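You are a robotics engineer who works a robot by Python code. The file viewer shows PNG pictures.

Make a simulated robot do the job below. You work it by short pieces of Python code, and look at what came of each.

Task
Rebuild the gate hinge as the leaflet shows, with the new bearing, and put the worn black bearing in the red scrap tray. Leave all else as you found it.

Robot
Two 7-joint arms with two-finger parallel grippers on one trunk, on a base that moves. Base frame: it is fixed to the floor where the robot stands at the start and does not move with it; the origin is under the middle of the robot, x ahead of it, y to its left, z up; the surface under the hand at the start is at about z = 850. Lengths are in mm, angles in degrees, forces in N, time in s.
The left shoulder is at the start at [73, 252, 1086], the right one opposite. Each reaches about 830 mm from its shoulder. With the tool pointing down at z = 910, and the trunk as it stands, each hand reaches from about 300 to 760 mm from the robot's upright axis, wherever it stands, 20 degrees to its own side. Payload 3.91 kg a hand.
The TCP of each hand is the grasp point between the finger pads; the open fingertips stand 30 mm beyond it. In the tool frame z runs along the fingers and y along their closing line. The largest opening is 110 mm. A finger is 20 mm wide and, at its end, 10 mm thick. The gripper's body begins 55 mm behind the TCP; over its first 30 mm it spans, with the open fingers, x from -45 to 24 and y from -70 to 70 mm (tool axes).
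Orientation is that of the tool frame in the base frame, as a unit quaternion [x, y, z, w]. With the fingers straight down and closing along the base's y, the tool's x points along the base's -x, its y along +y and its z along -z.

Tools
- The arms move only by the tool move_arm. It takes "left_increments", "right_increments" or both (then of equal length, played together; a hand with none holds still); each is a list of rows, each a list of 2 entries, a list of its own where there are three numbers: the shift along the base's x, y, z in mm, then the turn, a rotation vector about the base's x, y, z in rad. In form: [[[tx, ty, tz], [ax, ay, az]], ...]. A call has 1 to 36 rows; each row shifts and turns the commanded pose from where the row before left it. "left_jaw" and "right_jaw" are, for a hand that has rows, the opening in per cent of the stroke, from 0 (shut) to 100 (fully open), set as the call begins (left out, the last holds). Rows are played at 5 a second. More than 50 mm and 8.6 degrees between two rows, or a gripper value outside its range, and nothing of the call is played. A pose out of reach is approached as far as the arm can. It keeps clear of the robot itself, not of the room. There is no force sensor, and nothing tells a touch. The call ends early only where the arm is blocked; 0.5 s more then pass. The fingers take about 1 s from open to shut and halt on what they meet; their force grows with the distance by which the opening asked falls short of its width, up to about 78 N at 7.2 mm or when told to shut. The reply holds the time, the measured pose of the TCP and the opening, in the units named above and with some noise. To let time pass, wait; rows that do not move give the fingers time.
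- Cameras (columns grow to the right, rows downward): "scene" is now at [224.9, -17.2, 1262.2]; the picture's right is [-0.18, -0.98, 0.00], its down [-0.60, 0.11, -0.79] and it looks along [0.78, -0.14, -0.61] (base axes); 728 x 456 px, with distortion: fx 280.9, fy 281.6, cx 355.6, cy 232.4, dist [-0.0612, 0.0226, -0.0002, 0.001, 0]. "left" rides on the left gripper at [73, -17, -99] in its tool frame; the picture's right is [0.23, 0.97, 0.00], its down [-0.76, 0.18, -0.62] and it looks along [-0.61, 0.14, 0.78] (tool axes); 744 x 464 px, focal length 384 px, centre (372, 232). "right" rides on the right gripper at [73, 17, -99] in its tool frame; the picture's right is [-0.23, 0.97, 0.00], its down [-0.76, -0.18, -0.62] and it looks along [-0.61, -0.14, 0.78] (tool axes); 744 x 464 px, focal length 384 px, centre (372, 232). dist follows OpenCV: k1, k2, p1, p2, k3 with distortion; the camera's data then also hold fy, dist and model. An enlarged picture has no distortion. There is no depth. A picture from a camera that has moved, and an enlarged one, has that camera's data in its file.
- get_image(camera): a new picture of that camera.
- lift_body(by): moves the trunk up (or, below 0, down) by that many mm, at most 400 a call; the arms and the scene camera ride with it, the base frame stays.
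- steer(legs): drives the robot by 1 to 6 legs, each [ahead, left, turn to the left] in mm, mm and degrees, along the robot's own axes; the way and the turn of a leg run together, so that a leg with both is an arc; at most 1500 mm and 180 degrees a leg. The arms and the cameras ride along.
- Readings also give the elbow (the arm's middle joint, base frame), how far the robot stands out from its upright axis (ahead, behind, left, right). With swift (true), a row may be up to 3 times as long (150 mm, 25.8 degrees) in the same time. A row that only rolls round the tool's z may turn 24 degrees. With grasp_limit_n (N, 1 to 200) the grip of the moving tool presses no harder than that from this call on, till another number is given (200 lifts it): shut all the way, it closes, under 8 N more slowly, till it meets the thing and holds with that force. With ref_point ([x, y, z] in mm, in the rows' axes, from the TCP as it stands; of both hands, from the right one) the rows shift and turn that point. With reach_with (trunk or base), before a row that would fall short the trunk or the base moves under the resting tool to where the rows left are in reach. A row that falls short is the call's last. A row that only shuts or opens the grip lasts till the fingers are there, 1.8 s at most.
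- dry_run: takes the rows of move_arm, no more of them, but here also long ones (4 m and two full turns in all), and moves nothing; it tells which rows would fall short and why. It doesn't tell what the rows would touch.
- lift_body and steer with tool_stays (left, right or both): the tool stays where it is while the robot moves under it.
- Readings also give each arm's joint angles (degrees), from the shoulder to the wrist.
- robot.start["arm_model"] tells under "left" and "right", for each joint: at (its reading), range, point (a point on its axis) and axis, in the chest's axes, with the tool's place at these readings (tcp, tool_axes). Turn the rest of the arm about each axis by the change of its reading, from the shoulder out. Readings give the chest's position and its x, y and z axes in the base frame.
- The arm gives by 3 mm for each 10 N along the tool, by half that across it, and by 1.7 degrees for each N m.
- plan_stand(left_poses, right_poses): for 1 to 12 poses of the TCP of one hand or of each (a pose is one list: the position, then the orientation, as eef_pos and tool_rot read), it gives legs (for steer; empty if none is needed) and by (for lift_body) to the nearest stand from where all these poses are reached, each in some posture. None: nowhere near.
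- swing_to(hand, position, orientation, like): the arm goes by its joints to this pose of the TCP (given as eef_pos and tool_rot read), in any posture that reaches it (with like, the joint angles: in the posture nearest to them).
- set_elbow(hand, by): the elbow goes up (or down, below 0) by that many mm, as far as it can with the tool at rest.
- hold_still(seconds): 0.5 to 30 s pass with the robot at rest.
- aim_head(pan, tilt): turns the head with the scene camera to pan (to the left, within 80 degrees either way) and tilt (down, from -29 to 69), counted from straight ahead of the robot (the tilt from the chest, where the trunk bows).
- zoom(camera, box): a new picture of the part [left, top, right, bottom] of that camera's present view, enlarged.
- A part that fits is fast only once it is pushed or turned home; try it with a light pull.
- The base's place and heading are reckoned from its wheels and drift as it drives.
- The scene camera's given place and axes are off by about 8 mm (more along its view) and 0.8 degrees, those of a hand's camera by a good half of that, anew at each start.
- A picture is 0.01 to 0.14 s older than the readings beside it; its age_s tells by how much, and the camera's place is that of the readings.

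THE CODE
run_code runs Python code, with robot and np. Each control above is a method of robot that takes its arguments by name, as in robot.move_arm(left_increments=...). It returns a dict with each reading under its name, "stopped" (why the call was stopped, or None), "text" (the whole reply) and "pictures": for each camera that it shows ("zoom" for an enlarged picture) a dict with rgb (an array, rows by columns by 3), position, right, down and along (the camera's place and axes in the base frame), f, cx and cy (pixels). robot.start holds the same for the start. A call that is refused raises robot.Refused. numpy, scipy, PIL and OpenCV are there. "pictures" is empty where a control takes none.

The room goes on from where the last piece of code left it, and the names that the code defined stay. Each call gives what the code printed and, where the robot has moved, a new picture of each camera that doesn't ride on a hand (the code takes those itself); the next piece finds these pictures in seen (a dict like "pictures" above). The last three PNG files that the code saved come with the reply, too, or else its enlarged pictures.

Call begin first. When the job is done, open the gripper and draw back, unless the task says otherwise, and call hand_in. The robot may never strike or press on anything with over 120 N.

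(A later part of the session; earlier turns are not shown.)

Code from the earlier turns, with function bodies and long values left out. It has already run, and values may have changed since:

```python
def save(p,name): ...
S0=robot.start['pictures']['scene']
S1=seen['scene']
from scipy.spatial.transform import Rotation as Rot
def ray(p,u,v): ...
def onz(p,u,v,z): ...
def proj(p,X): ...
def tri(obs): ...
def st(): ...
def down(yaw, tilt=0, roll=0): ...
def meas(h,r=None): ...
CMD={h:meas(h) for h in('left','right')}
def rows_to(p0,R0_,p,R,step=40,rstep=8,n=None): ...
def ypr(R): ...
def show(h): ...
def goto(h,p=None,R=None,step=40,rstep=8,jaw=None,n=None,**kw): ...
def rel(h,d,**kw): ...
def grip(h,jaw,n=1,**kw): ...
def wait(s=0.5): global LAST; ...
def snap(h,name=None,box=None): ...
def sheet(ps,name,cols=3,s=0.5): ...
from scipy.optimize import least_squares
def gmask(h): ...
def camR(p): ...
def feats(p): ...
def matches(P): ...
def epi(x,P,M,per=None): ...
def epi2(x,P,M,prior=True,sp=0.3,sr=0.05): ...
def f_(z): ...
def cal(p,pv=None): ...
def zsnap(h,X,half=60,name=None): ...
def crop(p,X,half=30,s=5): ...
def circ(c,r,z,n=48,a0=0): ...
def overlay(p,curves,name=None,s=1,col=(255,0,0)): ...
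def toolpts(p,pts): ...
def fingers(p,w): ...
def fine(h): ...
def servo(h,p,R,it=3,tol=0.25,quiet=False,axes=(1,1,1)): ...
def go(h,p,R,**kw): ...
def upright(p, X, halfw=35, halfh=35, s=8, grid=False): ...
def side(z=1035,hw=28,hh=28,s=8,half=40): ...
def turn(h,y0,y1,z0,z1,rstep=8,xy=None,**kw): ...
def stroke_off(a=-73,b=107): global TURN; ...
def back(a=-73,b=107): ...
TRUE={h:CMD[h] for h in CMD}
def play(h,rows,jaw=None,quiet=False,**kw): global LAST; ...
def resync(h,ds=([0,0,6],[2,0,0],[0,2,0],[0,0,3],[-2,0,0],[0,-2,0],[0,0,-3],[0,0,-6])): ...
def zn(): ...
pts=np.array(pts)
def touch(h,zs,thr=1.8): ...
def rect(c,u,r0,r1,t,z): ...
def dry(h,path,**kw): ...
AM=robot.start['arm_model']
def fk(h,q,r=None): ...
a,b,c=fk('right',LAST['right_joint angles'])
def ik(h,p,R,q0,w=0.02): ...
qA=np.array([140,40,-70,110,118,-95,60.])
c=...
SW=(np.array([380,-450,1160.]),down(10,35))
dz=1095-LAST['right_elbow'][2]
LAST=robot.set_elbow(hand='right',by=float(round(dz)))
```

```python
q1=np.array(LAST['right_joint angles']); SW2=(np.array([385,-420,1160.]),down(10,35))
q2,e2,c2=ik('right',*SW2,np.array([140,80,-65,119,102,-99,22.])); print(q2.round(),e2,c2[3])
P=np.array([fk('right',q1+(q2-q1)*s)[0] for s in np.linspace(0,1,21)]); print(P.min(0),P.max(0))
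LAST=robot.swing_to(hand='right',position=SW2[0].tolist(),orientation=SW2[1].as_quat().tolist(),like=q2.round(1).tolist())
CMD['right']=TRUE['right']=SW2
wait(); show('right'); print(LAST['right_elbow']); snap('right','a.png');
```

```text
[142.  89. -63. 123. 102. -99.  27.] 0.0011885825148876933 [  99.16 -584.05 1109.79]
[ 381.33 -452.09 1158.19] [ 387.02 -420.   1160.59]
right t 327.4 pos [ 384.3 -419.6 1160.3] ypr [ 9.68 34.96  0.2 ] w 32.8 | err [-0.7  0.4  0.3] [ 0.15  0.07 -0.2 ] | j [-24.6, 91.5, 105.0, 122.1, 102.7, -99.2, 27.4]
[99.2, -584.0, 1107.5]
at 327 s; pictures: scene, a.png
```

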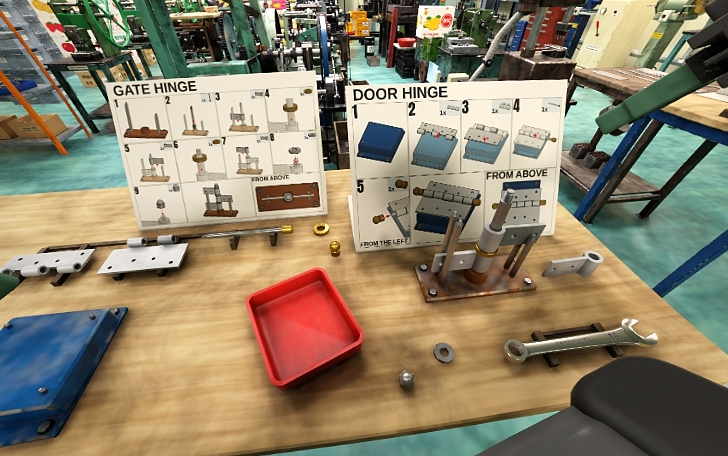

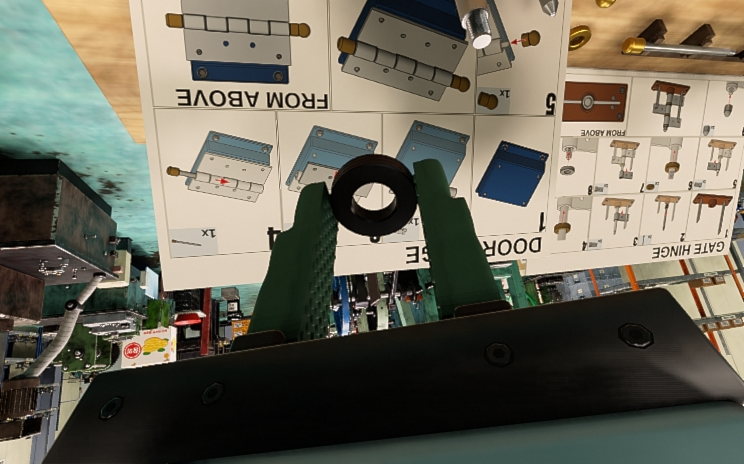

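```python
print(LAST['text'])
q1=np.array(LAST['right_joint angles'])
for tgt in ((np.array([430,-250,1160.]),down(10,30)),(np.array([440,-120,1150.]),down(10,20)),(np.array([442,-60,1130.]),down(10,10))):
    q2,e2,c2=ik('right',*tgt,np.array([145,40,-70,115,110,-99,50.])); print(q2.round(),e2,c2[3])
    P=np.array([fk('right',q1+(q2-q1)*s)[0] for s in np.linspace(0,1,11)]); print(P.round().tolist())
```

```text
time: 327.4
left_eef_pos: [442.0, 186.3, 1130.6]
left_tool_rot: [0.494, 0.852, -0.088, 0.15]
left_width: 109.9
left_joint angles: [132.0, 47.9, -60.3, 112.5, 109.5, -101.3, 11.5]
left_elbow: [309.0, 482.5, 1141.1]
right_eef_pos: [384.3, -419.6, 1160.3]
right_tool_rot: [-0.081, 0.95, 0.027, 0.299]
right_width: 32.8
right_joint angles: [-24.6, 91.5, 105.0, 122.1, 102.7, -99.2, 27.4]
right_elbow: [99.2, -584.0, 1107.5]
trunk travel left (down, up): [-344.0, 170.0]
robot x, y, heading: [-3.2, 1.0, 0.2]
stands out: [508.0, 308.0, 558.0, 651.0]
chest position: [57.7, 0.6, 1090.5]
chest axes: [[0.8561, 0.0, -0.5168], [0.0, 1.0, 0.0], [0.5168, 0.0, 0.8561]]
head pan, tilt: [-20.3, 42.3]
[ 147.   59.  -69.  123.  100. -101.   57.] 0.0023483909252090024 [ 247.68 -521.37 1174.68]
[[386.0, -420.0, 1159.0], [379.0, -436.0, 1150.0], [377.0, -444.0, 1138.0], [381.0, -441.0, 1124.0], [391.0, -426.0, 1114.0], [405.0, -400.0, 1110.0], [418.0, -366.0, 1113.0], [428.0, -328.0, 1122.0], [432.0, -293.0, 1134.0], [432.0, -265.0, 1147.0], [430.0, -250.0, 1160.0]]
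[ 149.   35.  -76.  112.  104. -101.   71.] 0.002469156952646557 [ 328.41 -416.92 1221.55]
[[386.0, -420.0, 1159.0], [376.0, -449.0, 1143.0], [374.0, -464.0, 1120.0], [385.0, -457.0, 1096.0], [406.0, -427.0, 1079.0], [432.0, -378.0, 1078.0], [451.0, -314.0, 1090.0], [459.0, -246.0, 1110.0], [454.0, -185.0, 1128.0], [445.0, -140.0, 1141.0], [440.0, -120.0, 1150.0]]
[ 147.   23.  -79.  102.  109. -102.   73.] 0.0031956010708272618 [ 356.64 -355.99 1226.23]
[[386.0, -420.0, 1159.0], [374.0, -457.0, 1139.0], [373.0, -475.0, 1109.0], [387.0, -466.0, 1077.0], [415.0, -429.0, 1057.0], [447.0, -368.0, 1055.0], [469.0, -290.0, 1071.0], [473.0, -207.0, 1096.0], [462.0, -134.0, 1116.0], [447.0, -82.0, 1125.0], [442.0, -60.0, 1130.0]]
at 327 s; pictures: none, as the robot has not moved
```

```python
S_=(np.array([400,-430,1230.]),down(10,48))
dry('right',[S_]); goto('right',*S_); wait(); print(LAST['right_elbow'])
q1=np.array(LAST['right_joint angles'])
tgt=(np.array([470,-250,1230.]),down(10,48))
q2,e2,c2=ik('right',*tgt,np.array([140,55,-65,115,100,-95,50.])); print(q2.round(),e2,c2[3])
P=np.array([fk('right',q1+(q2-q1)*s)[0] for s in np.linspace(0,1,11)]); print(P.round().tolist())
if P[:,2].min()>1150 and e2<1:
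    LAST=robot.swing_to(hand='right',position=tgt[0].tolist(),orientation=tgt[1].as_quat().tolist(),like=q2.round(1).tolist())
    print(LAST['text'])
    CMD['right']=TRUE['right']=tgt
    wait(); show('right'); print(LAST['right_elbow']); snap('right','a.png');
```

```text
every row is in reach
right t 328.2 pos [ 400.9 -429.8 1229.9] ypr [ 9.8  48.    0.29] w 32.8 | err [ 0.9  0.2 -0.1] [0.19 0.03 0.01] | j [-18.9, 94.3, 106.8, 115.9, 100.0, -94.8, 24.5]
[111.5, -581.4, 1121.5]
[147.  57. -63. 119.  87. -96.  52.] 0.0013182630336218437 [ 253.87 -515.41 1180.12]
[[401.0, -429.0, 1230.0], [394.0, -454.0, 1220.0], [391.0, -472.0, 1205.0], [397.0, -477.0, 1187.0], [410.0, -468.0, 1173.0], [429.0, -444.0, 1166.0], [448.0, -408.0, 1169.0], [463.0, -364.0, 1180.0], [471.0, -318.0, 1195.0], [473.0, -278.0, 1213.0], [470.0, -250.0, 1230.0]]
Traceback (most recent call last):
  File "code51", line 9, in <module>
    LAST=robot.swing_to(hand='right',position=tgt[0].tolist(),orientation=tgt[1].as_quat().tolist(),like=q2.round(1).tolist())
Refused: it found no way there; nothing moved
at 329 s; pictures: scene
```

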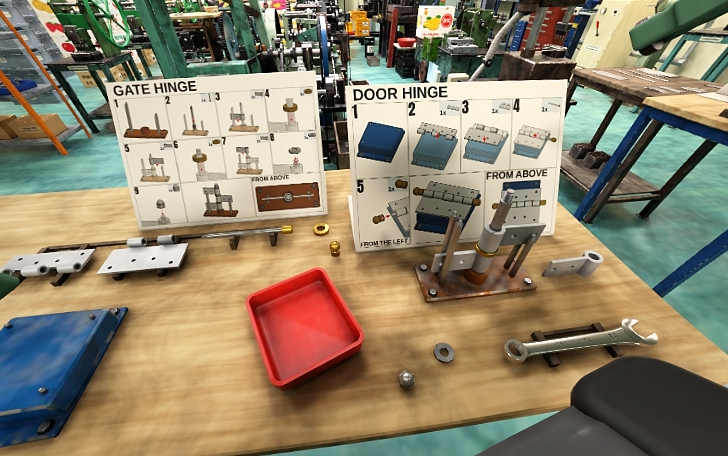

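```python
for tgt in ((np.array([440,-330,1230.]),down(10,48)),(np.array([430,-360,1240.]),down(10,48))):
    q2,e2,c2=ik('right',*tgt,np.array([140,70,-62,115,100,-95,40.])); print(q2.round(),e2,c2[3])
    P=np.array([fk('right',q1+(q2-q1)*s)[0] for s in np.linspace(0,1,11)]); print(P.min(0),P.max(0))
    try:
        LAST=robot.swing_to(hand='right',position=tgt[0].tolist(),orientation=tgt[1].as_quat().tolist(),like=q2.round(1).tolist())
    except robot.Refused as ex:
        print(ex); continue
    print(LAST['text'])
    CMD['right']=TRUE['right']=tgt
    wait(); show('right'); print(LAST['right_elbow']); snap('right','a.png'); break
```

```text
[145.  70. -59. 120.  93. -96.  41.] 0.0009372605989808648 [ 192.62 -556.33 1150.15]
[ 391.   -462.38 1191.47] [ 440.32 -330.   1230.  ]
it found no way there; nothing moved
[146.  74. -58. 118.  95. -97.  36.] 0.000580567584371226 [ 174.71 -563.9  1144.39]
[ 389.91 -462.12 1202.07] [ 430.12 -360.   1240.  ]
it found no way there; nothing moved
at 329 s; pictures: scene
```

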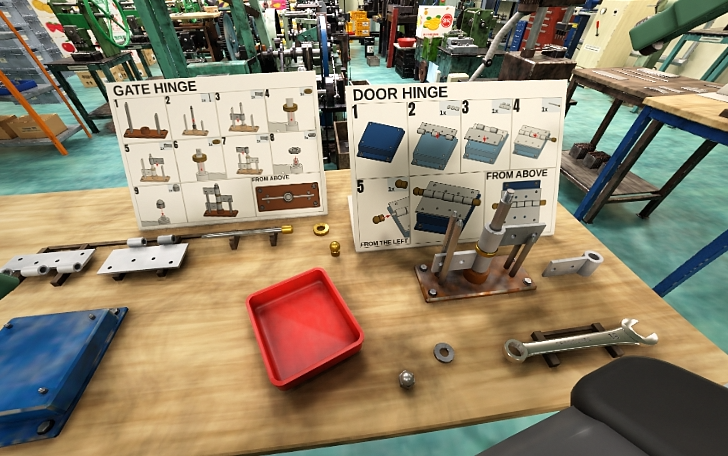

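```python
S_=(np.array([400,-480,1130.]),down(10,50))
dry('right',[S_]); goto('right',*S_); wait(); print(LAST['right_elbow'])
def elbow(h,by):
    global LAST
    LAST=robot.set_elbow(hand=h,by=float(by)); show(h); print('  elbow',LAST[h+'_elbow'],LAST['stopped'],LAST['text'].split('\n')[-1])
elbow('right',-100)
```

```text
every row is in reach
right t 329.8 pos [ 399.5 -478.7 1128.5] ypr [ 9.98 49.89  0.04] w 32.8 | err [-0.5  1.3 -1.5] [0.01 0.11 0.01] | j [-24.4, 76.1, 96.4, 124.1, 95.6, -78.9, 12.9]
[28.7, -581.4, 1057.1]
right t 333.4 pos [ 399.3 -478.3 1128.8] ypr [10.06 49.88 -0.12] w 32.8 | err [-0.7  1.7 -1.2] [-0.1   0.1  -0.04] | j [59.7, 59.8, 36.7, 123.9, 79.8, -113.1, 11.6]
  elbow [167.6, -548.9, 958.0] None head pan, tilt: [-20.3, 42.3]
at 333 s; pictures: scene
```

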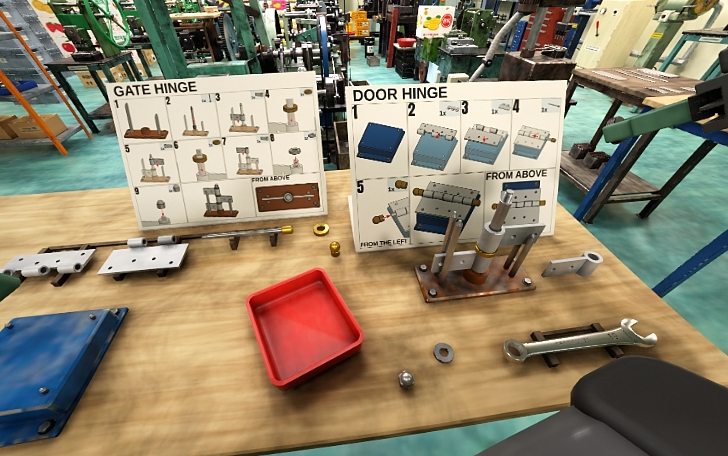

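```python
goto('right',[420,-420,1140],down(10,48)); wait(); print(LAST['right_elbow'])
if LAST['right_elbow'][2]<1000: elbow('right',1010-LAST['right_elbow'][2])
goto('right',[440,-350,1150],down(10,45)); wait(); print(LAST['right_elbow'])
```

```text
right t 334.2 pos [ 417.6 -421.5 1140.4] ypr [ 9.99 48.06 -0.44] w 32.8 | err [-2.4 -1.5  0.4] [-0.28 -0.11 -0.33] | j [60.8, 75.1, 22.1, 127.4, 86.8, -97.5, 25.7]
[135.3, -575.7, 1026.5]
right t 335.9 pos [ 440.4 -349.4 1150. ] ypr [ 9.78 45.09 -0.21] w 32.8 | err [0.4 0.6 0. ] [-0.13 -0.11 -0.37] | j [95.8, 66.7, -14.3, 129.3, 82.3, -104.7, 38.7]
[208.8, -557.9, 1056.0]
at 336 s; pictures: scene
```

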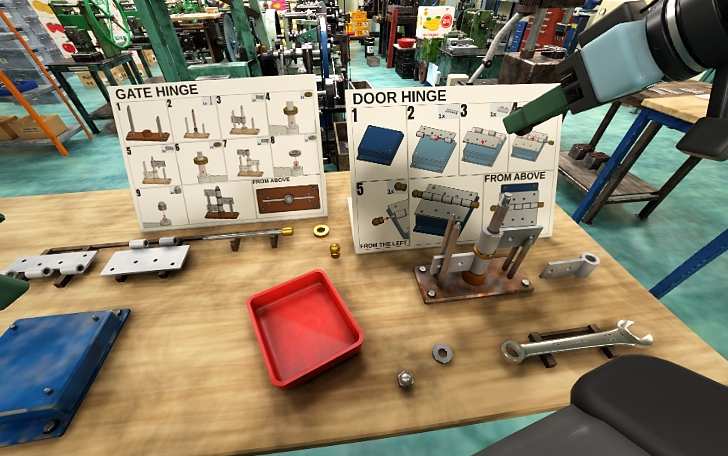

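```python
dry('right',[([440,-250,1130],down(10,25)),([442,-150,1100],down(10,10)),([442,-45,1060],down(10,0)),([442,-45,886],down(10,0))])
for t in (([440,-250,1130],down(10,25)),([442,-150,1100],down(10,10))):
    if not goto('right',*t): break
    print(LAST['right_elbow'])
```

```text
every row is in reach
right t 337.4 pos [ 440.3 -249.8 1129.1] ypr [ 9.91 24.68 -0.17] w 32.8 | err [ 0.3  0.2 -0.9] [-0.21  0.29 -0.17] | j [124.3, 51.8, -48.4, 122.5, 93.6, -114.0, 58.0]
[295.0, -499.9, 1115.5]
right t 339.0 pos [ 440.3 -149.8 1098.9] ypr [ 9.9  10.15  0.16] w 32.8 | err [-1.7  0.2 -1.1] [ 0.18 -0.12 -0.08] | j [124.4, 36.4, -64.0, 115.5, 97.5, -110.7, 70.1]
[347.9, -429.9, 1151.9]
at 339 s; pictures: scene
```

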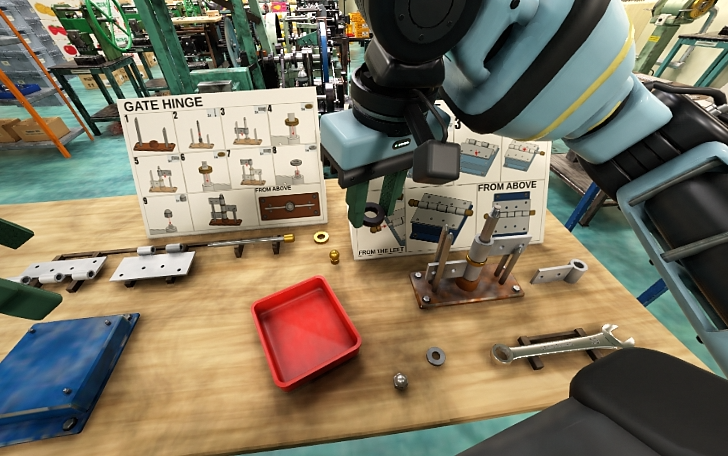

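```python
def segd(a,b,x):
    t=np.clip((x-a)@(b-a)/((b-a)@(b-a)),0,1); return np.linalg.norm(a+t*(b-a)-x)
def clear(h='right'):
    _,_,c=fk(h,LAST[h+'_joint angles']); pin=np.array([434,-343,1040.])
    d=min(segd(c[1],c[3],pin),segd(c[3],c[5],pin))
    print('   elbow',LAST[h+'_elbow'],'wrist',c[5].round(),'pin dist',round(d),'chest',LAST['chest position']); return d
clear(); elbow('right',70); clear()
goto('right',[442,-45,1060],down(10)); clear()
T1=cal(snap('right','a.png'))
goto('right',[442,-45,990],down(10),step=25); clear()
T2=cal(snap('right','b.png'))
```

```text
elbow [347.9, -429.9, 1151.9] wrist [ 408. -156. 1285.] pin dist 158 chest [51.2, -0.2, 1121.3]
right t 339.9 pos [ 440.3 -149.6 1099. ] ypr [ 9.9  10.15  0.16] w 32.8 | err [-1.7  0.4 -1. ] [ 0.18 -0.12 -0.08] | j [124.5, 36.4, -64.0, 115.5, 97.5, -110.7, 70.1]
  elbow [347.9, -429.9, 1151.9] None head pan, tilt: [-20.3, 42.3]
   elbow [347.9, -429.9, 1151.9] wrist [ 407. -156. 1286.] pin dist 159 chest [51.3, -0.1, 1121.3]
right t 341.1 pos [ 440.9  -46.5 1058.1] ypr [9.87 0.01 0.11] w 32.8 | err [-1.1 -1.5 -1.9] [ 0.11  0.01 -0.13] | j [122.5, 18.8, -70.9, 102.8, 98.3, -108.8, 76.0]
   elbow [390.4, -333.1, 1146.7] wrist [ 441.  -48. 1248.] pin dist 112 chest [51.1, -1.9, 1122.3]
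right t 342.6 pos [441.  -45.1 990. ] ypr [9.87 0.12 0.1 ] w 32.8 | err [-1.  -0.1  0. ] [ 0.12 -0.1  -0.13] | j [123.4, 21.6, -82.2, 106.6, 96.4, -97.6, 75.9]
   elbow [388.8, -346.6, 1136.8] wrist [ 442.  -46. 1180.] pin dist 105 chest [52.7, -0.0, 1117.0]
at 343 s; pictures: scene, a.png, b.png
```

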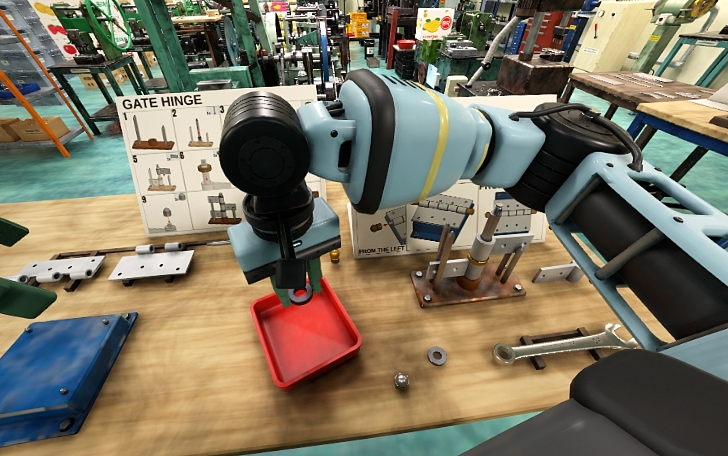

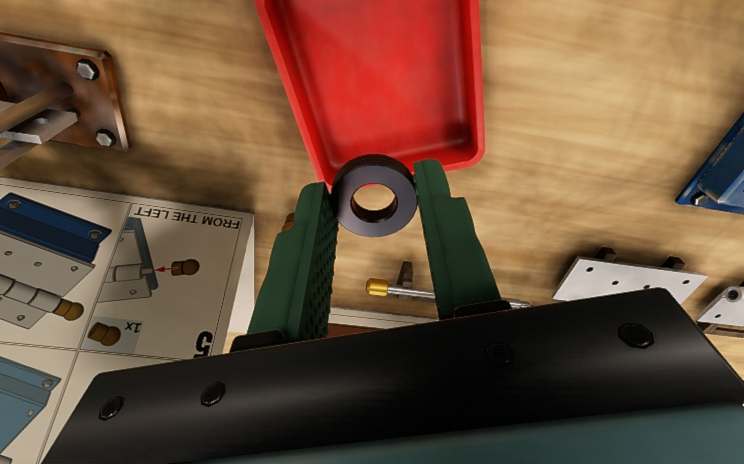

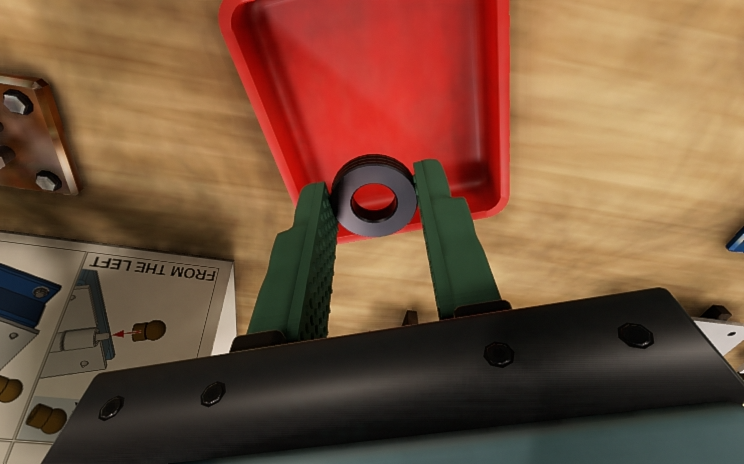

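```python
LAST=robot.lift_body(by=100,tool_stays='right'); print(LAST['text']); show('right'); clear()
```

```text
time: 344.8
left_eef_pos: [441.3, 190.0, 1228.8]
left_tool_rot: [0.492, 0.853, -0.087, 0.153]
left_width: 109.9
left_joint angles: [101.7, 41.5, -45.5, 109.8, 97.2, -109.6, 8.5]
left_elbow: [304.1, 454.1, 1208.4]
right_eef_pos: [440.1, -44.4, 988.6]
right_tool_rot: [-0.086, 0.996, 0.0, -0.001]
right_width: 32.8
right_joint angles: [105.0, 20.8, -92.8, 100.8, 87.1, -86.7, 70.3]
right_elbow: [355.4, -345.0, 1196.3]
trunk travel left (down, up): [-470.0, 44.0]
robot x, y, heading: [-3.2, 1.0, 0.2]
stands out: [507.0, 280.0, 536.0, 400.0]
chest position: [18.6, -0.6, 1217.9]
chest axes: [[0.9534, 0.0, -0.3017], [0.0, 1.0, 0.0], [0.3017, 0.0, 0.9534]]
head pan, tilt: [-20.3, 42.3]
right t 344.8 pos [440.1 -44.4 988.6] ypr [ 9.87 -0.11  0.01] w 32.8 | err [-1.9  0.6 -1.4] [-0.01  0.11 -0.13] | j [105.0, 20.8, -92.8, 100.8, 87.1, -86.7, 70.3]
   elbow [355.4, -345.0, 1196.3] wrist [ 441.  -46. 1177.] pin dist 171 chest [18.6, -0.6, 1217.9]
at 345 s; pictures: scene
```

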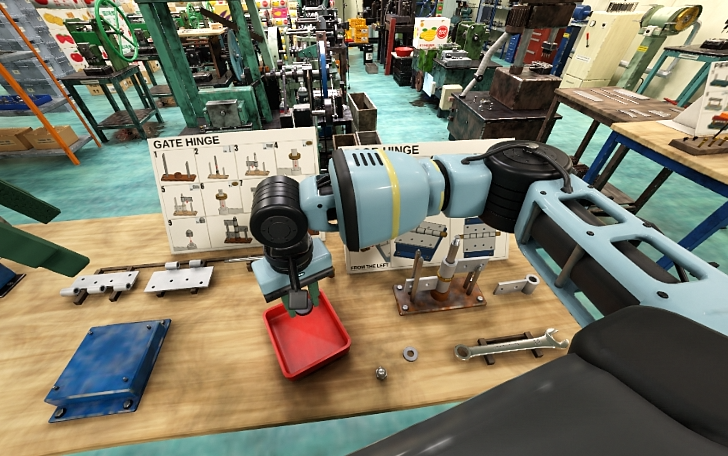

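```python
TR=np.array([445,-45.])
goto('right',[*TR,935],step=20); d=clear()
if d>110:
    goto('right',[*TR,897],step=12); clear(); snap('right','a.png')
    touch('right',[891,888,886,884.5,883,881.5,880]); clear(); snap('right','b.png')
```

```text
right t 346.5 pos [444.9 -44.8 934.1] ypr [ 9.87 -0.11  0.01] w 32.8 | err [-0.1  0.2 -0.9] [-0.01  0.11 -0.13] | j [99.8, 20.2, -95.6, 98.4, 81.6, -82.9, 69.1]
   elbow [357.2, -339.0, 1163.0] wrist [ 443.  -46. 1123.] pin dist 143 chest [18.4, -0.7, 1218.0]
right t 347.7 pos [445.  -46.5 896.9] ypr [ 9.87 -0.11  0.01] w 32.8 | err [-0.  -1.5 -0.1] [-0.01  0.11 -0.13] | j [96.4, 19.5, -98.3, 96.1, 78.5, -79.3, 68.4]
   elbow [351.3, -333.5, 1153.3] wrist [ 444.  -46. 1087.] pin dist 130 chest [18.7, 0.4, 1220.9]
  cmd 891 meas [443.7 -44.2 891.8]
  cmd 888 meas [442.1 -45.7 889.5]
  cmd 886 meas [444.1 -45.2 887.2]
  cmd 884.5 meas [444.7 -45.3 885.3]
  cmd 883 meas [444.7 -45.2 885.2]
   elbow [351.4, -331.5, 1142.5] wrist [ 445.  -45. 1075.] pin dist 126 chest [18.4, 0.4, 1220.9]
at 353 s; pictures: scene, a.png, b.png
```

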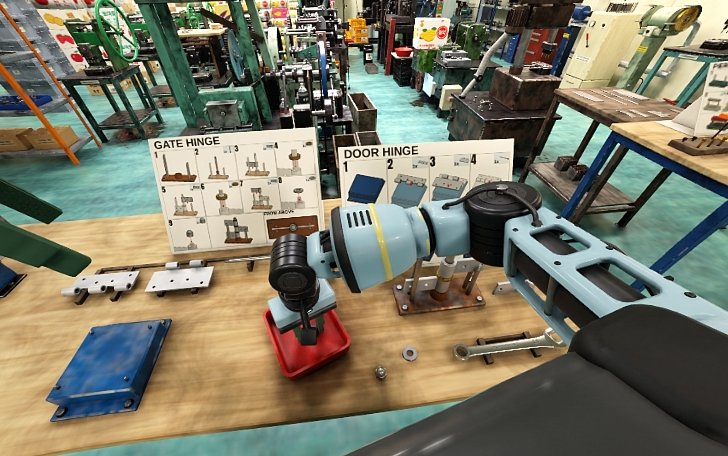

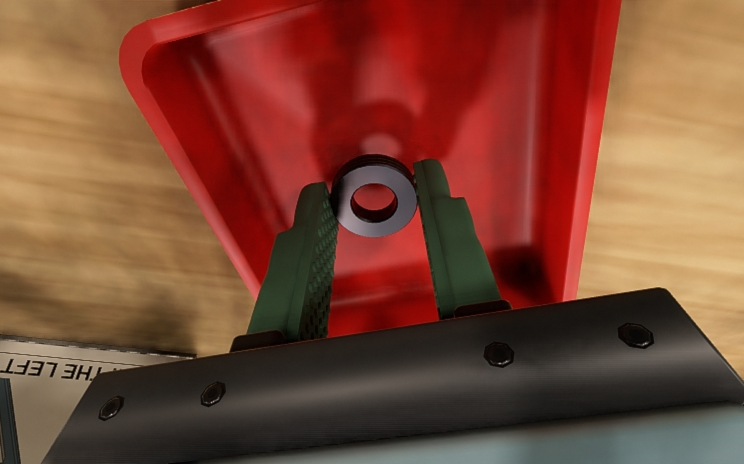

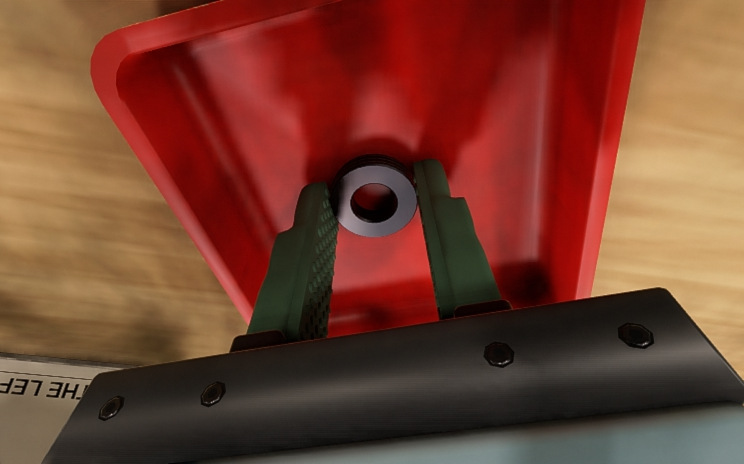

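```python
goto('right',[*TR,885],quiet=True); grip('right',42); goto('right',[*TR,940],step=12); snap('right','a.png')
goto('right',[*TR,1020]); clear()
goto('right',[500,-90,1020],down(-14,10)); wait(); clear(); V1=cal(snap('right','b.png'))
goto('right',[520,-40,1020],down(-30,10)); wait(); clear(); V2=cal(snap('right','c.png'))
```

```text
right t 353.6 pos [444.6 -45.2 885.2] ypr [ 9.98 -0.    0.  ] w 46.0 | err [-0.4 -0.2  0.2] [ 0.   -0.   -0.02] | j [95.2, 19.1, -98.8, 95.0, 77.4, -78.5, 68.1]
right t 355.2 pos [443.1 -46.9 939.3] ypr [ 9.98 -0.    0.  ] w 46.0 | err [-1.9 -1.9 -0.7] [ 0.   -0.   -0.02] | j [99.9, 20.2, -95.9, 98.2, 82.2, -82.7, 68.9]
right t 356.1 pos [ 441.8  -44.6 1018.7] ypr [ 9.98 -0.    0.  ] w 46.0 | err [-3.2  0.4 -1.3] [ 0.   -0.   -0.02] | j [107.2, 20.7, -90.9, 100.6, 89.9, -89.2, 70.0]
   elbow [357.3, -341.0, 1214.5] wrist [ 442.  -45. 1209.] pin dist 189 chest [17.6, -0.9, 1221.1]
right t 357.3 pos [ 498.   -88.7 1020.7] ypr [-14.21  10.13   0.34] w 46.0 | err [-2.   1.3  0.7] [ 0.29 -0.21 -0.15] | j [107.8, 25.5, -92.0, 99.2, 80.1, -87.6, 88.2]
   elbow [349.6, -365.8, 1220.2] wrist [ 465.  -83. 1209.] pin dist 189 chest [17.4, -1.0, 1221.3]
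right t 358.6 pos [ 519.1  -40.2 1021.4] ypr [-30.13   9.66  -0.13] w 46.0 | err [-0.9 -0.2  1.4] [ 0.06  0.36 -0.15] | j [107.6, 14.2, -92.1, 85.9, 81.2, -90.2, 101.9]
   elbow [363.6, -306.9, 1221.4] wrist [ 492.  -23. 1208.] pin dist 194 chest [18.1, 0.3, 1221.3]
at 359 s; pictures: scene, a.png, b.png, c.png
```

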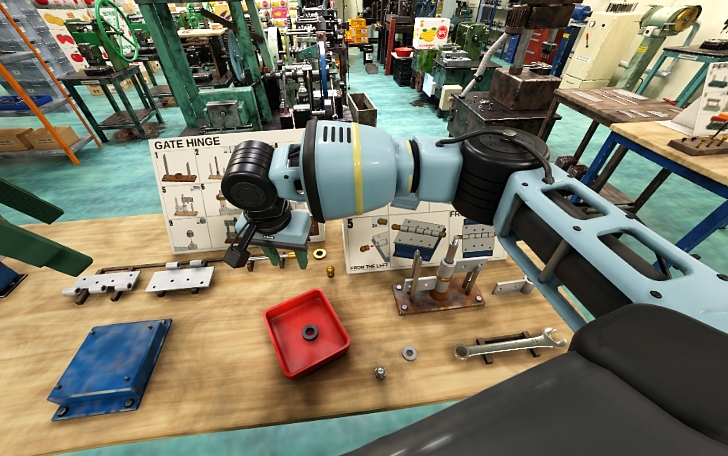

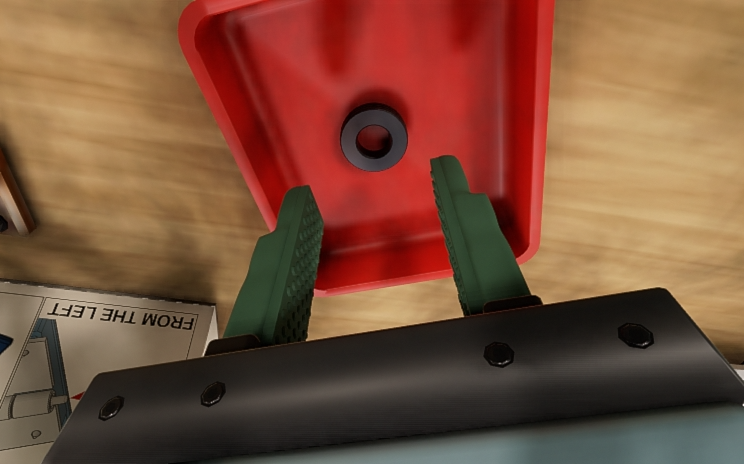

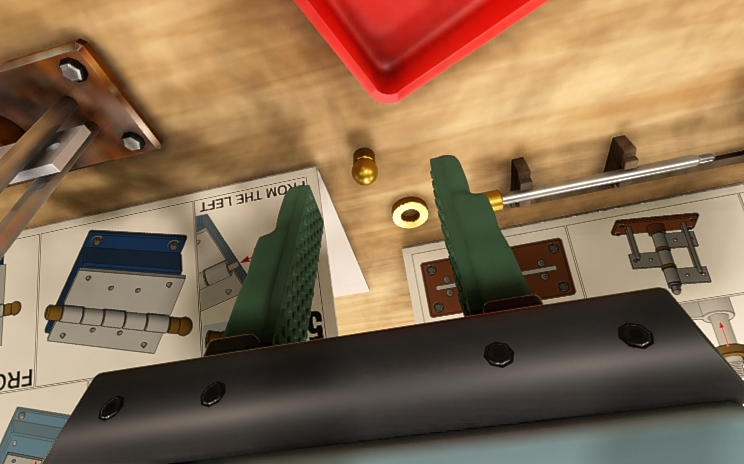

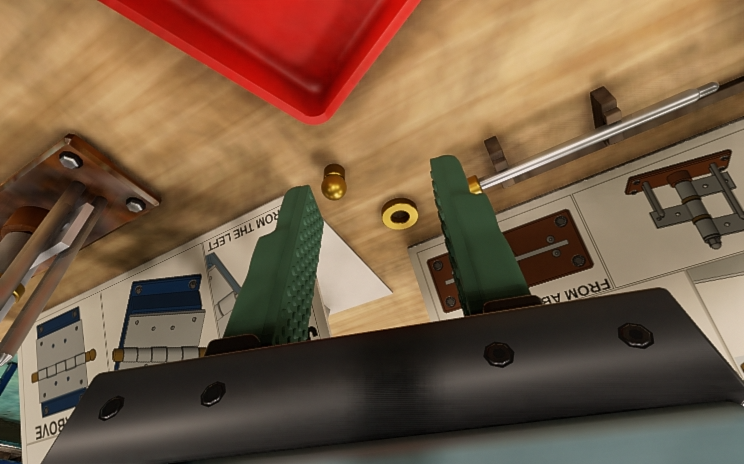

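```python
print('ring',tri([(V1,410,213),(V2,399,214)]),onz(V1,410,213,858),onz(V2,399,214,858))
print('knob',tri([(V1,365,172),(V2,334,187)]))
print('door BL',onz(V1,317,166,850),'foot rear',onz(V1,370,291,850),onz(V2,393,294,850))
print('gate BR',onz(V1,401,248,850),onz(V2,408,247,850),'gate bottom',onz(V1,740,183,850))
print('pin head',onz(V1,495,201,880),onz(V2,475,185,880),tri([(V1,503,200),(V2,481,184)]),'rest',onz(V1,519,160,858))
def fitplane(P):
    best=None; rng=np.random.default_rng(0)
    for _ in range(500):
        s=P[rng.choice(len(P),3,replace=False)]; n=np.cross(s[1]-s[0],s[2]-s[0]); 
        if np.linalg.norm(n)<1: continue
        n/=np.linalg.norm(n); inl=abs((P-s[0])@n)<1.5
        if best is None or inl.sum()>best.sum(): best=inl
    c=P[best].mean(0); n=np.linalg.svd(P[best]-c,full_matrices=False)[2][2]; return c,n*np.sign(n[2]),best.sum()
c,n,k=fitplane(pts[(pts[:,0]>480)&(pts[:,1]<-180)&(pts[:,2]>860)]); print(c,n,k,np.degrees(np.arcsin(n[2]))); DP=(c,n)
def onplane(p,u,v,pl):
    o,d=ray(p,u,v); return o+d*((pl[0]-o)@pl[1])/(d@pl[1])
print('door edge',onplane(V1,317,166,DP),onplane(V1,337,333,DP),onplane(S1,346,86,DP),onplane(S1,357,253,DP),onplane(S1,563,84,DP))
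print(tri([(S1,346,86),(seen['scene'],339,147)]) )
print('gate top R',tri([(S0,376,110),(S1,315,74)]), 'gate BR',tri([(S0,372,240),(S1,328,216)]))
snap('scene','a.png',[280,220,400,300]);
```

```text
ring (array([ 656.94, -122.69,  853.14]), [0.16, 0.16]) [ 652.37 -121.39  858.  ] [ 652.69 -119.79  858.  ]
knob (array([ 583.37, -132.22,  866.78]), [0.09, 0.09])
door BL [ 570.75 -169.75  850.  ] foot rear [ 758.25 -216.56  850.  ] [ 759.06 -217.2   850.  ]
gate BR [ 703.47 -151.99  850.  ] [ 703.44 -148.97  850.  ] gate bottom [777.19 159.61 850.  ]
pin head [652.85 -48.48 880.  ] [652.59 -44.52 880.  ] (array([659.96, -42.09, 875.13]), [0.28, 0.28]) rest [640.32 -19.78 858.  ]
[ 560.9  -379.71  934.66] [-0.84  0.21  0.5 ] 2442 30.04215273509748
door edge [ 567.28 -167.2   855.48] [ 631.03 -184.89  969.84] [ 716.87 -198.38 1119.47] [ 569.75 -164.81  858.61] [ 614.76 -597.13 1116.9 ]
(array([ 709.54, -197.59, 1121.09]), [1.59, 1.59])
gate top R (array([ 590.74, -113.84, 1169.06]), [3.47, 3.47]) gate BR (array([ 746.31, -154.64,  819.64]), [0.04, 0.04])
at 359 s; pictures: a.png
```

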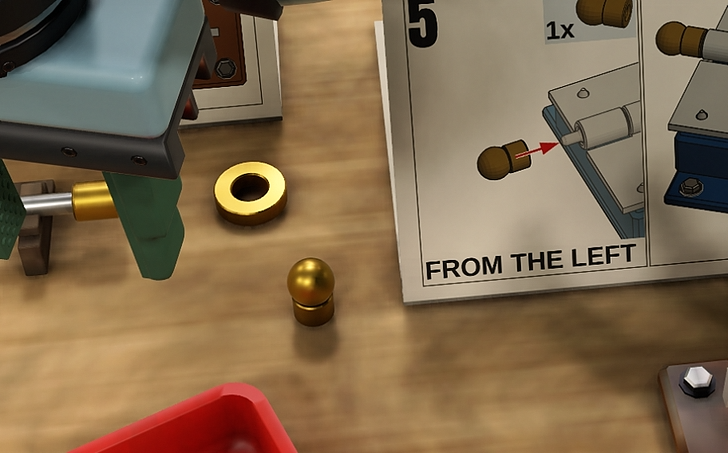

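```python
RING=np.array([652.5,-121.])
path=[([560,-70,1000],down(-90)),([620,-95,970],down(-104)),([*RING,940],down(-104)),([*RING,880],down(-104))]
dry('right',path)
LAST=robot.lift_body(by=-40,tool_stays='right'); show('right'); clear()
dry('right',path)
for p,R in path:
    q,e,c=ik('right',np.array(p,float),R,np.array([110,14,-92,60,85,-90,140.])); pin=np.array([434,-343,1040.])
    print(q.round(),round(e,1),c[3].round(),round(min(segd(c[1],c[3],pin),segd(c[3],c[5],pin))))
```

```text
every row is in reach
right t 360.4 pos [ 518.5  -38.1 1022.2] ypr [-30.03  10.22   0.01] w 46.0 | err [-1.5  1.9  2.2] [-0.1  -0.19 -0.03] | j [116.5, 15.4, -88.2, 90.6, 83.4, -95.2, 104.6]
   elbow [384.2, -309.6, 1196.2] wrist [ 488.  -23. 1208.] pin dist 164 chest [35.2, -0.6, 1179.8]
every row is in reach
[114.  17. -88.  77.  90. -93. 150.] 0.0 [ 381. -321. 1176.] 148
[111.  12. -89.  58.  88. -90. 150.] 0.0 [ 385. -295. 1162.] 140
[109.   9. -89.  45.  87. -87. 140.] 0.0 [ 386. -276. 1148.] 135
[104.   7. -91.  40.  85. -82. 138.] 0.0 [ 383. -264. 1117.] 120
at 360 s; pictures: scene
```

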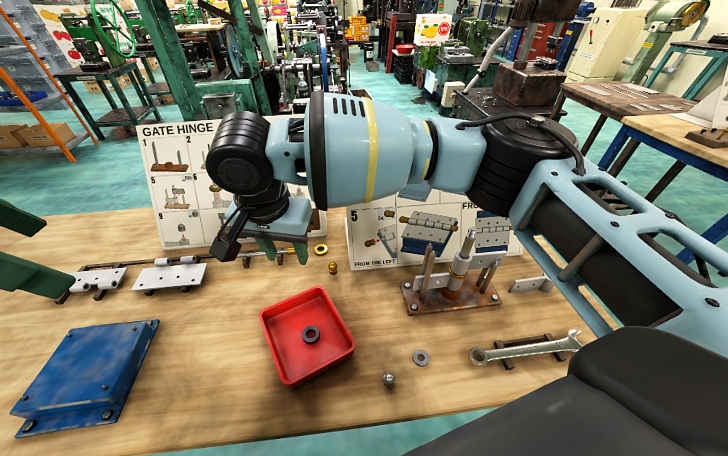

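```python
LAST=robot.lift_body(by=20,tool_stays='right')
for t in path[:2]:
    if not goto('right',*t,step=25): break
    clear()
wait(); V3=cal(snap('right','a.png'))
snap('scene','b.png',[220,130,460,300]);
```

```text
right t 363.6 pos [ 558.1  -69.6 1001.8] ypr [-90.16  -0.08   0.08] w 46.0 | err [-1.9  0.4  1.8] [ 0.08 -0.08 -0.16] | j [108.0, 16.4, -86.4, 75.5, 87.0, -92.2, 149.0]
   elbow [373.2, -320.7, 1180.9] wrist [ 559.  -70. 1192.] pin dist 155 chest [28.8, -0.8, 1200.7]
right t 364.7 pos [619.1 -95.5 972.4] ypr [-103.9    -0.02    0.16] w 46.0 | err [-0.9 -0.5  2.4] [-0.02 -0.16  0.1 ] | j [105.6, 11.6, -86.3, 56.4, 84.4, -89.6, 148.6]
   elbow [377.2, -287.5, 1165.7] wrist [ 618.  -96. 1162.] pin dist 148 chest [29.0, -0.7, 1200.7]
at 365 s; pictures: scene, a.png, b.png
```

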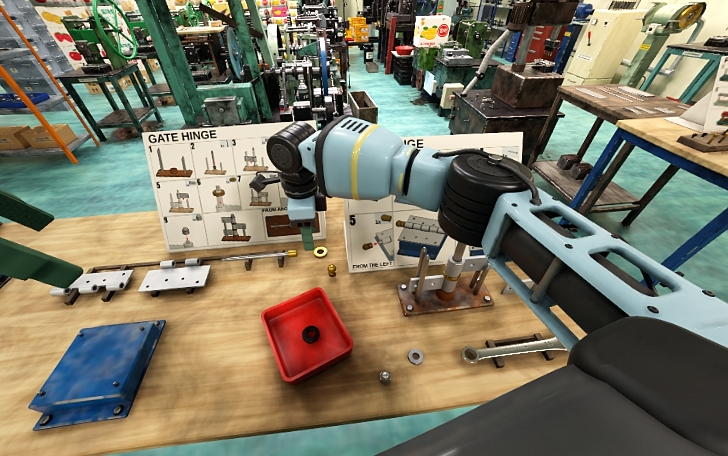

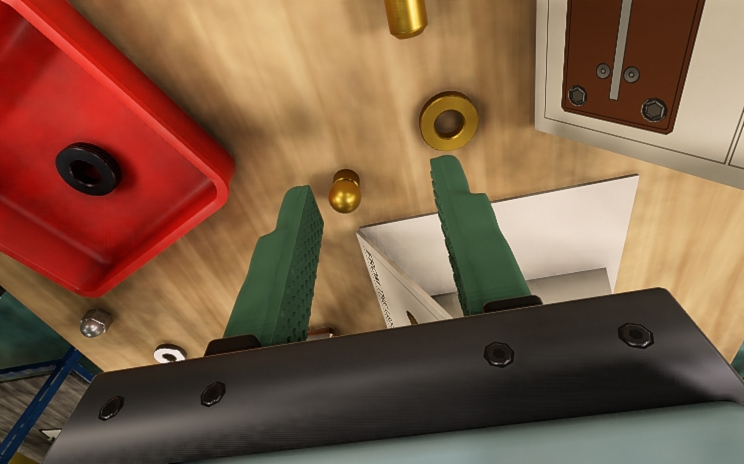

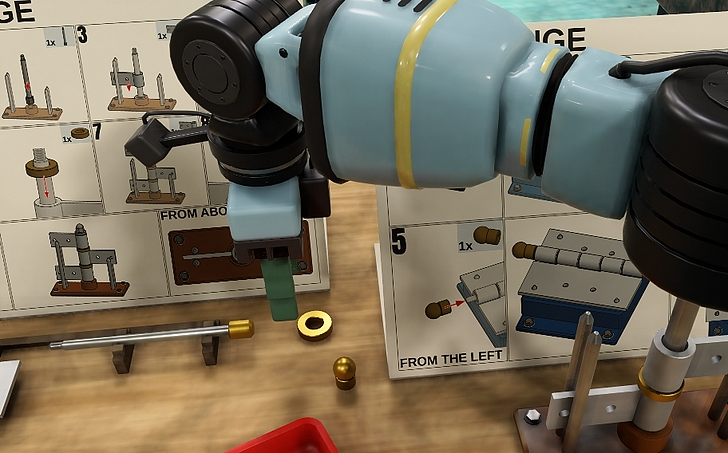

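```python
print(onz(V3,449,121,858), 'door edge l', onz(V3,357,231,850)@np.array([.242,.970,0]))
RING=onz(V3,449,121,858)[:2]
goto('right',[*RING,950],step=15); clear(); goto('right',[*RING,915],step=10); clear(); wait(); show('right')
V4=cal(snap('right',None,[292,100,452,230]))
overlay(V4,[circ(RING,16.3,858),circ(RING,8.8,858)],'a.png',1.3)
snap('scene','b.png',[260,150,420,290]); snap('right','c.png');
```

```text
[ 656.35 -120.21  858.  ] door edge l -29.490454929974206
right t 366.3 pos [ 655.3 -119.   951.3] ypr [-103.9   -0.     0. ] w 46.0 | err [-1.05  1.21  1.3 ] [-0.   0.   0.1] | j [104.2, 6.0, -85.8, 38.2, 83.5, -87.3, 136.0]
   elbow [379.6, -256.9, 1162.2] wrist [ 656. -120. 1141.] pin dist 155 chest [29.0, -0.7, 1200.6]
right t 367.6 pos [ 655.3 -118.8  916.7] ypr [-103.9     0.07    0.09] w 46.0 | err [-1.05  1.41  1.7 ] [-0.09 -0.07  0.1 ] | j [101.1, 4.4, -85.9, 34.8, 81.9, -84.2, 134.4]
   elbow [375.1, -250.5, 1141.3] wrist [ 656. -119. 1106.] pin dist 148 chest [28.9, -0.8, 1200.6]
right t 368.1 pos [ 655.3 -119.   916.6] ypr [-103.9     0.07    0.09] w 46.0 | err [-1.05  1.21  1.6 ] [-0.09 -0.07  0.1 ] | j [101.1, 4.5, -85.9, 34.9, 81.8, -84.2, 134.4]
at 368 s; pictures: scene, a.png, b.png, c.png
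```

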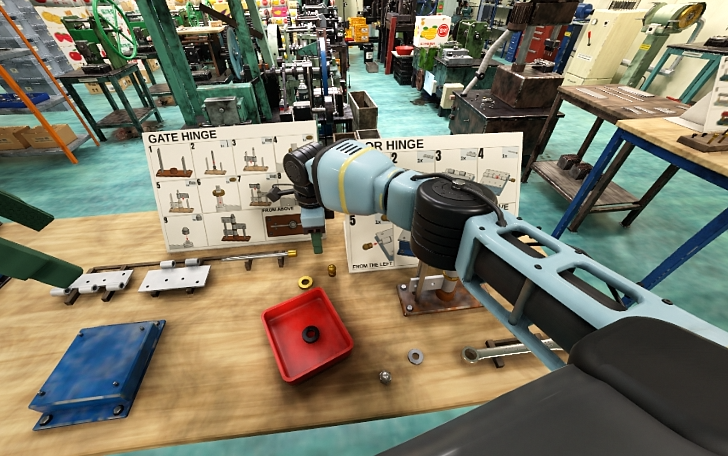

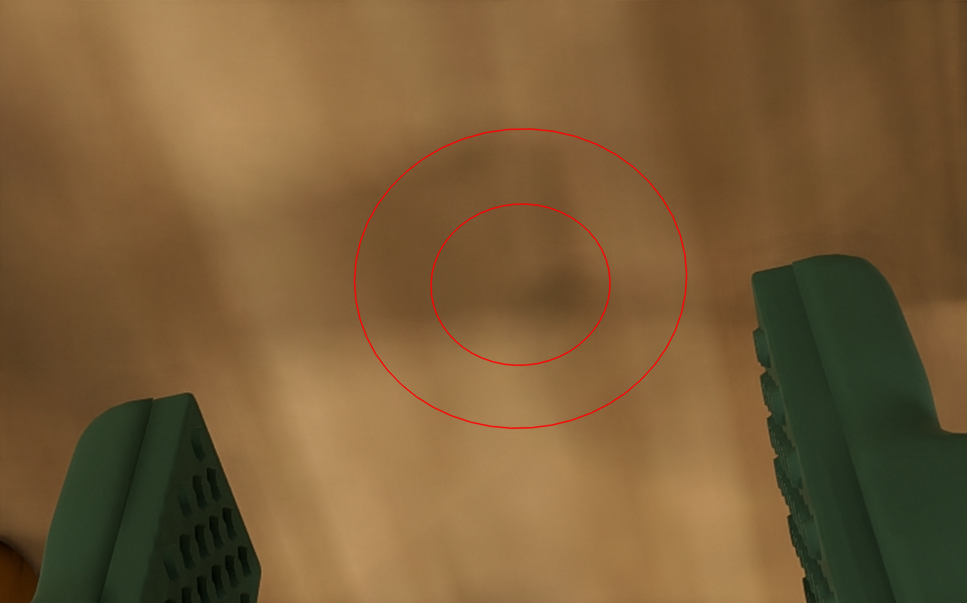

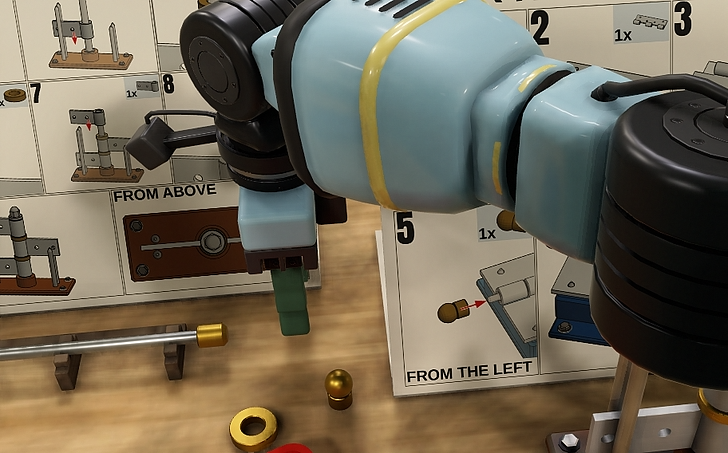

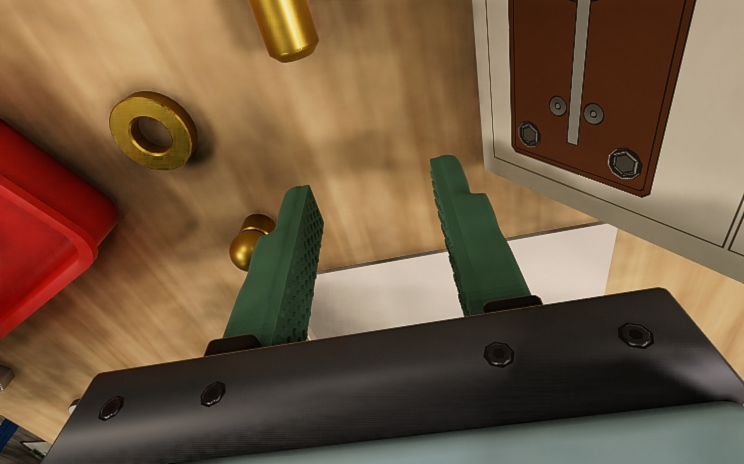

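```python
p=cal(snap('right')); print('ring now',onz(p,151,132,858))
R2=onz(p,151,132,858)[:2]
goto('right',[*RING,960],step=15); goto('right',[*R2,960],step=20); clear(); wait()
V5=cal(snap('right','a.png'))
snap('scene','b.png',[260,220,380,310]);
```

```text
ring now [575.26 -62.06 858.  ]
right t 369.2 pos [ 655.8 -120.   962.9] ypr [-103.97    0.07    0.09] w 46.0 | err [-0.55  0.21  2.9 ] [-0.09 -0.07  0.03] | j [106.2, 6.4, -87.4, 39.0, 85.5, -87.8, 136.5]
right t 370.7 pos [572.9 -61.  960.1] ypr [-103.97   -0.02    0.16] w 46.0 | err [-2.36  1.06  0.1 ] [-0.02 -0.16  0.03] | j [104.6, 13.1, -87.8, 68.9, 84.2, -88.8, 159.8]
   elbow [379.4, -294.2, 1161.8] wrist [ 574.  -62. 1152.] pin dist 142 chest [28.0, -0.4, 1201.2]
at 371 s; pictures: scene, a.png, b.png
```

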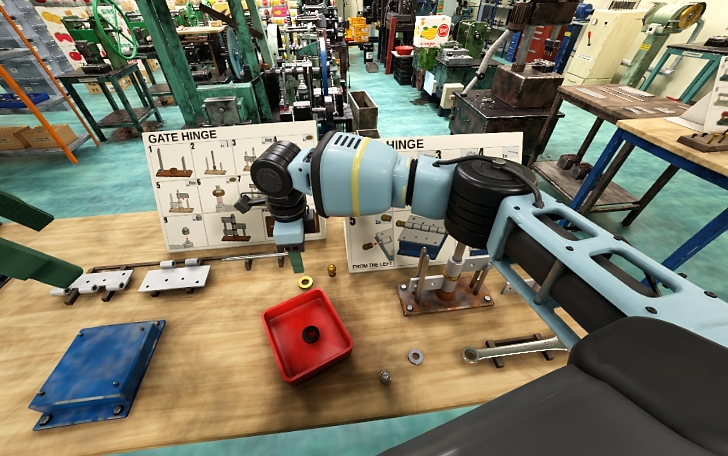

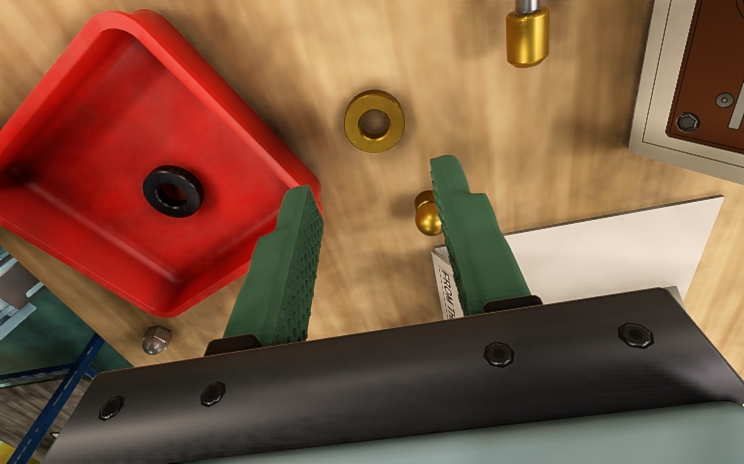

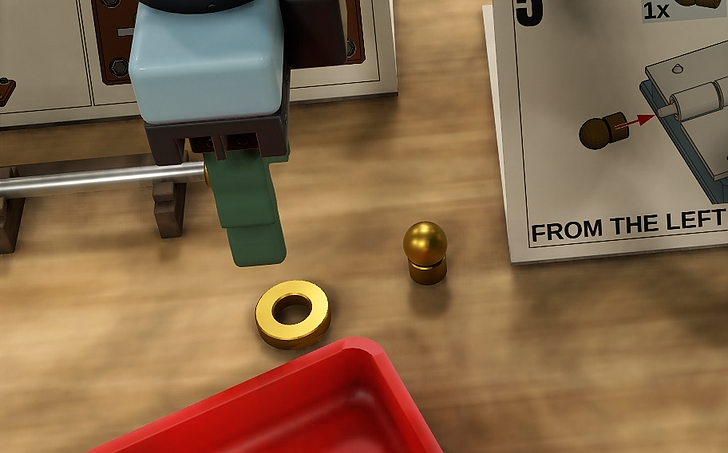

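```python
print(onz(V5,374,123,858), 'tray corner',onz(V5,321,190,885),'knob',onz(V5,430,219,872))
R2=onz(V5,374,123,858)[:2]
turn('right',-104,0,960,960,xy=R2); clear()
goto('right',[*R2,915],step=12); clear(); wait(); show('right')
V6=cal(snap('right',None,[292,100,452,230]))
overlay(V6,[circ(R2,16.3,858),circ(R2,8.8,858)],'a.png',1.3); snap('right','b.png');
```

```text
[574.43 -64.63 858.  ] tray corner [536.61 -74.92 885.  ] knob [ 579.5  -130.02  872.  ]
right t 374.1 pos [573.4 -62.5 962.1] ypr [ 0.   -0.    0.23] w 46.0 | err [-1.03  2.13  2.1 ] [ 0.23  0.   -0.  ] | j [105.4, 13.6, -88.8, 69.5, 85.4, -88.1, 55.9]
   elbow [374.5, -297.8, 1165.0] wrist [ 573.  -64. 1153.] pin dist 143 chest [28.2, -0.5, 1200.7]
right t 375.2 pos [573.8 -63.1 916.3] ypr [-0.34 -0.    0.23] w 46.0 | err [-0.63  1.53  1.3 ] [ 0.23  0.   -0.34] | j [101.7, 12.8, -91.3, 67.2, 83.5, -83.6, 55.1]
   elbow [373.4, -299.0, 1142.1] wrist [ 574.  -65. 1107.] pin dist 127 chest [27.9, -0.5, 1201.5]
right t 375.7 pos [573.6 -62.8 916.5] ypr [-0.34 -0.    0.23] w 46.0 | err [-0.83  1.83  1.5 ] [ 0.23  0.   -0.34] | j [101.7, 12.8, -91.3, 67.3, 83.4, -83.6, 55.1]
at 376 s; pictures: scene, a.png, b.png
```

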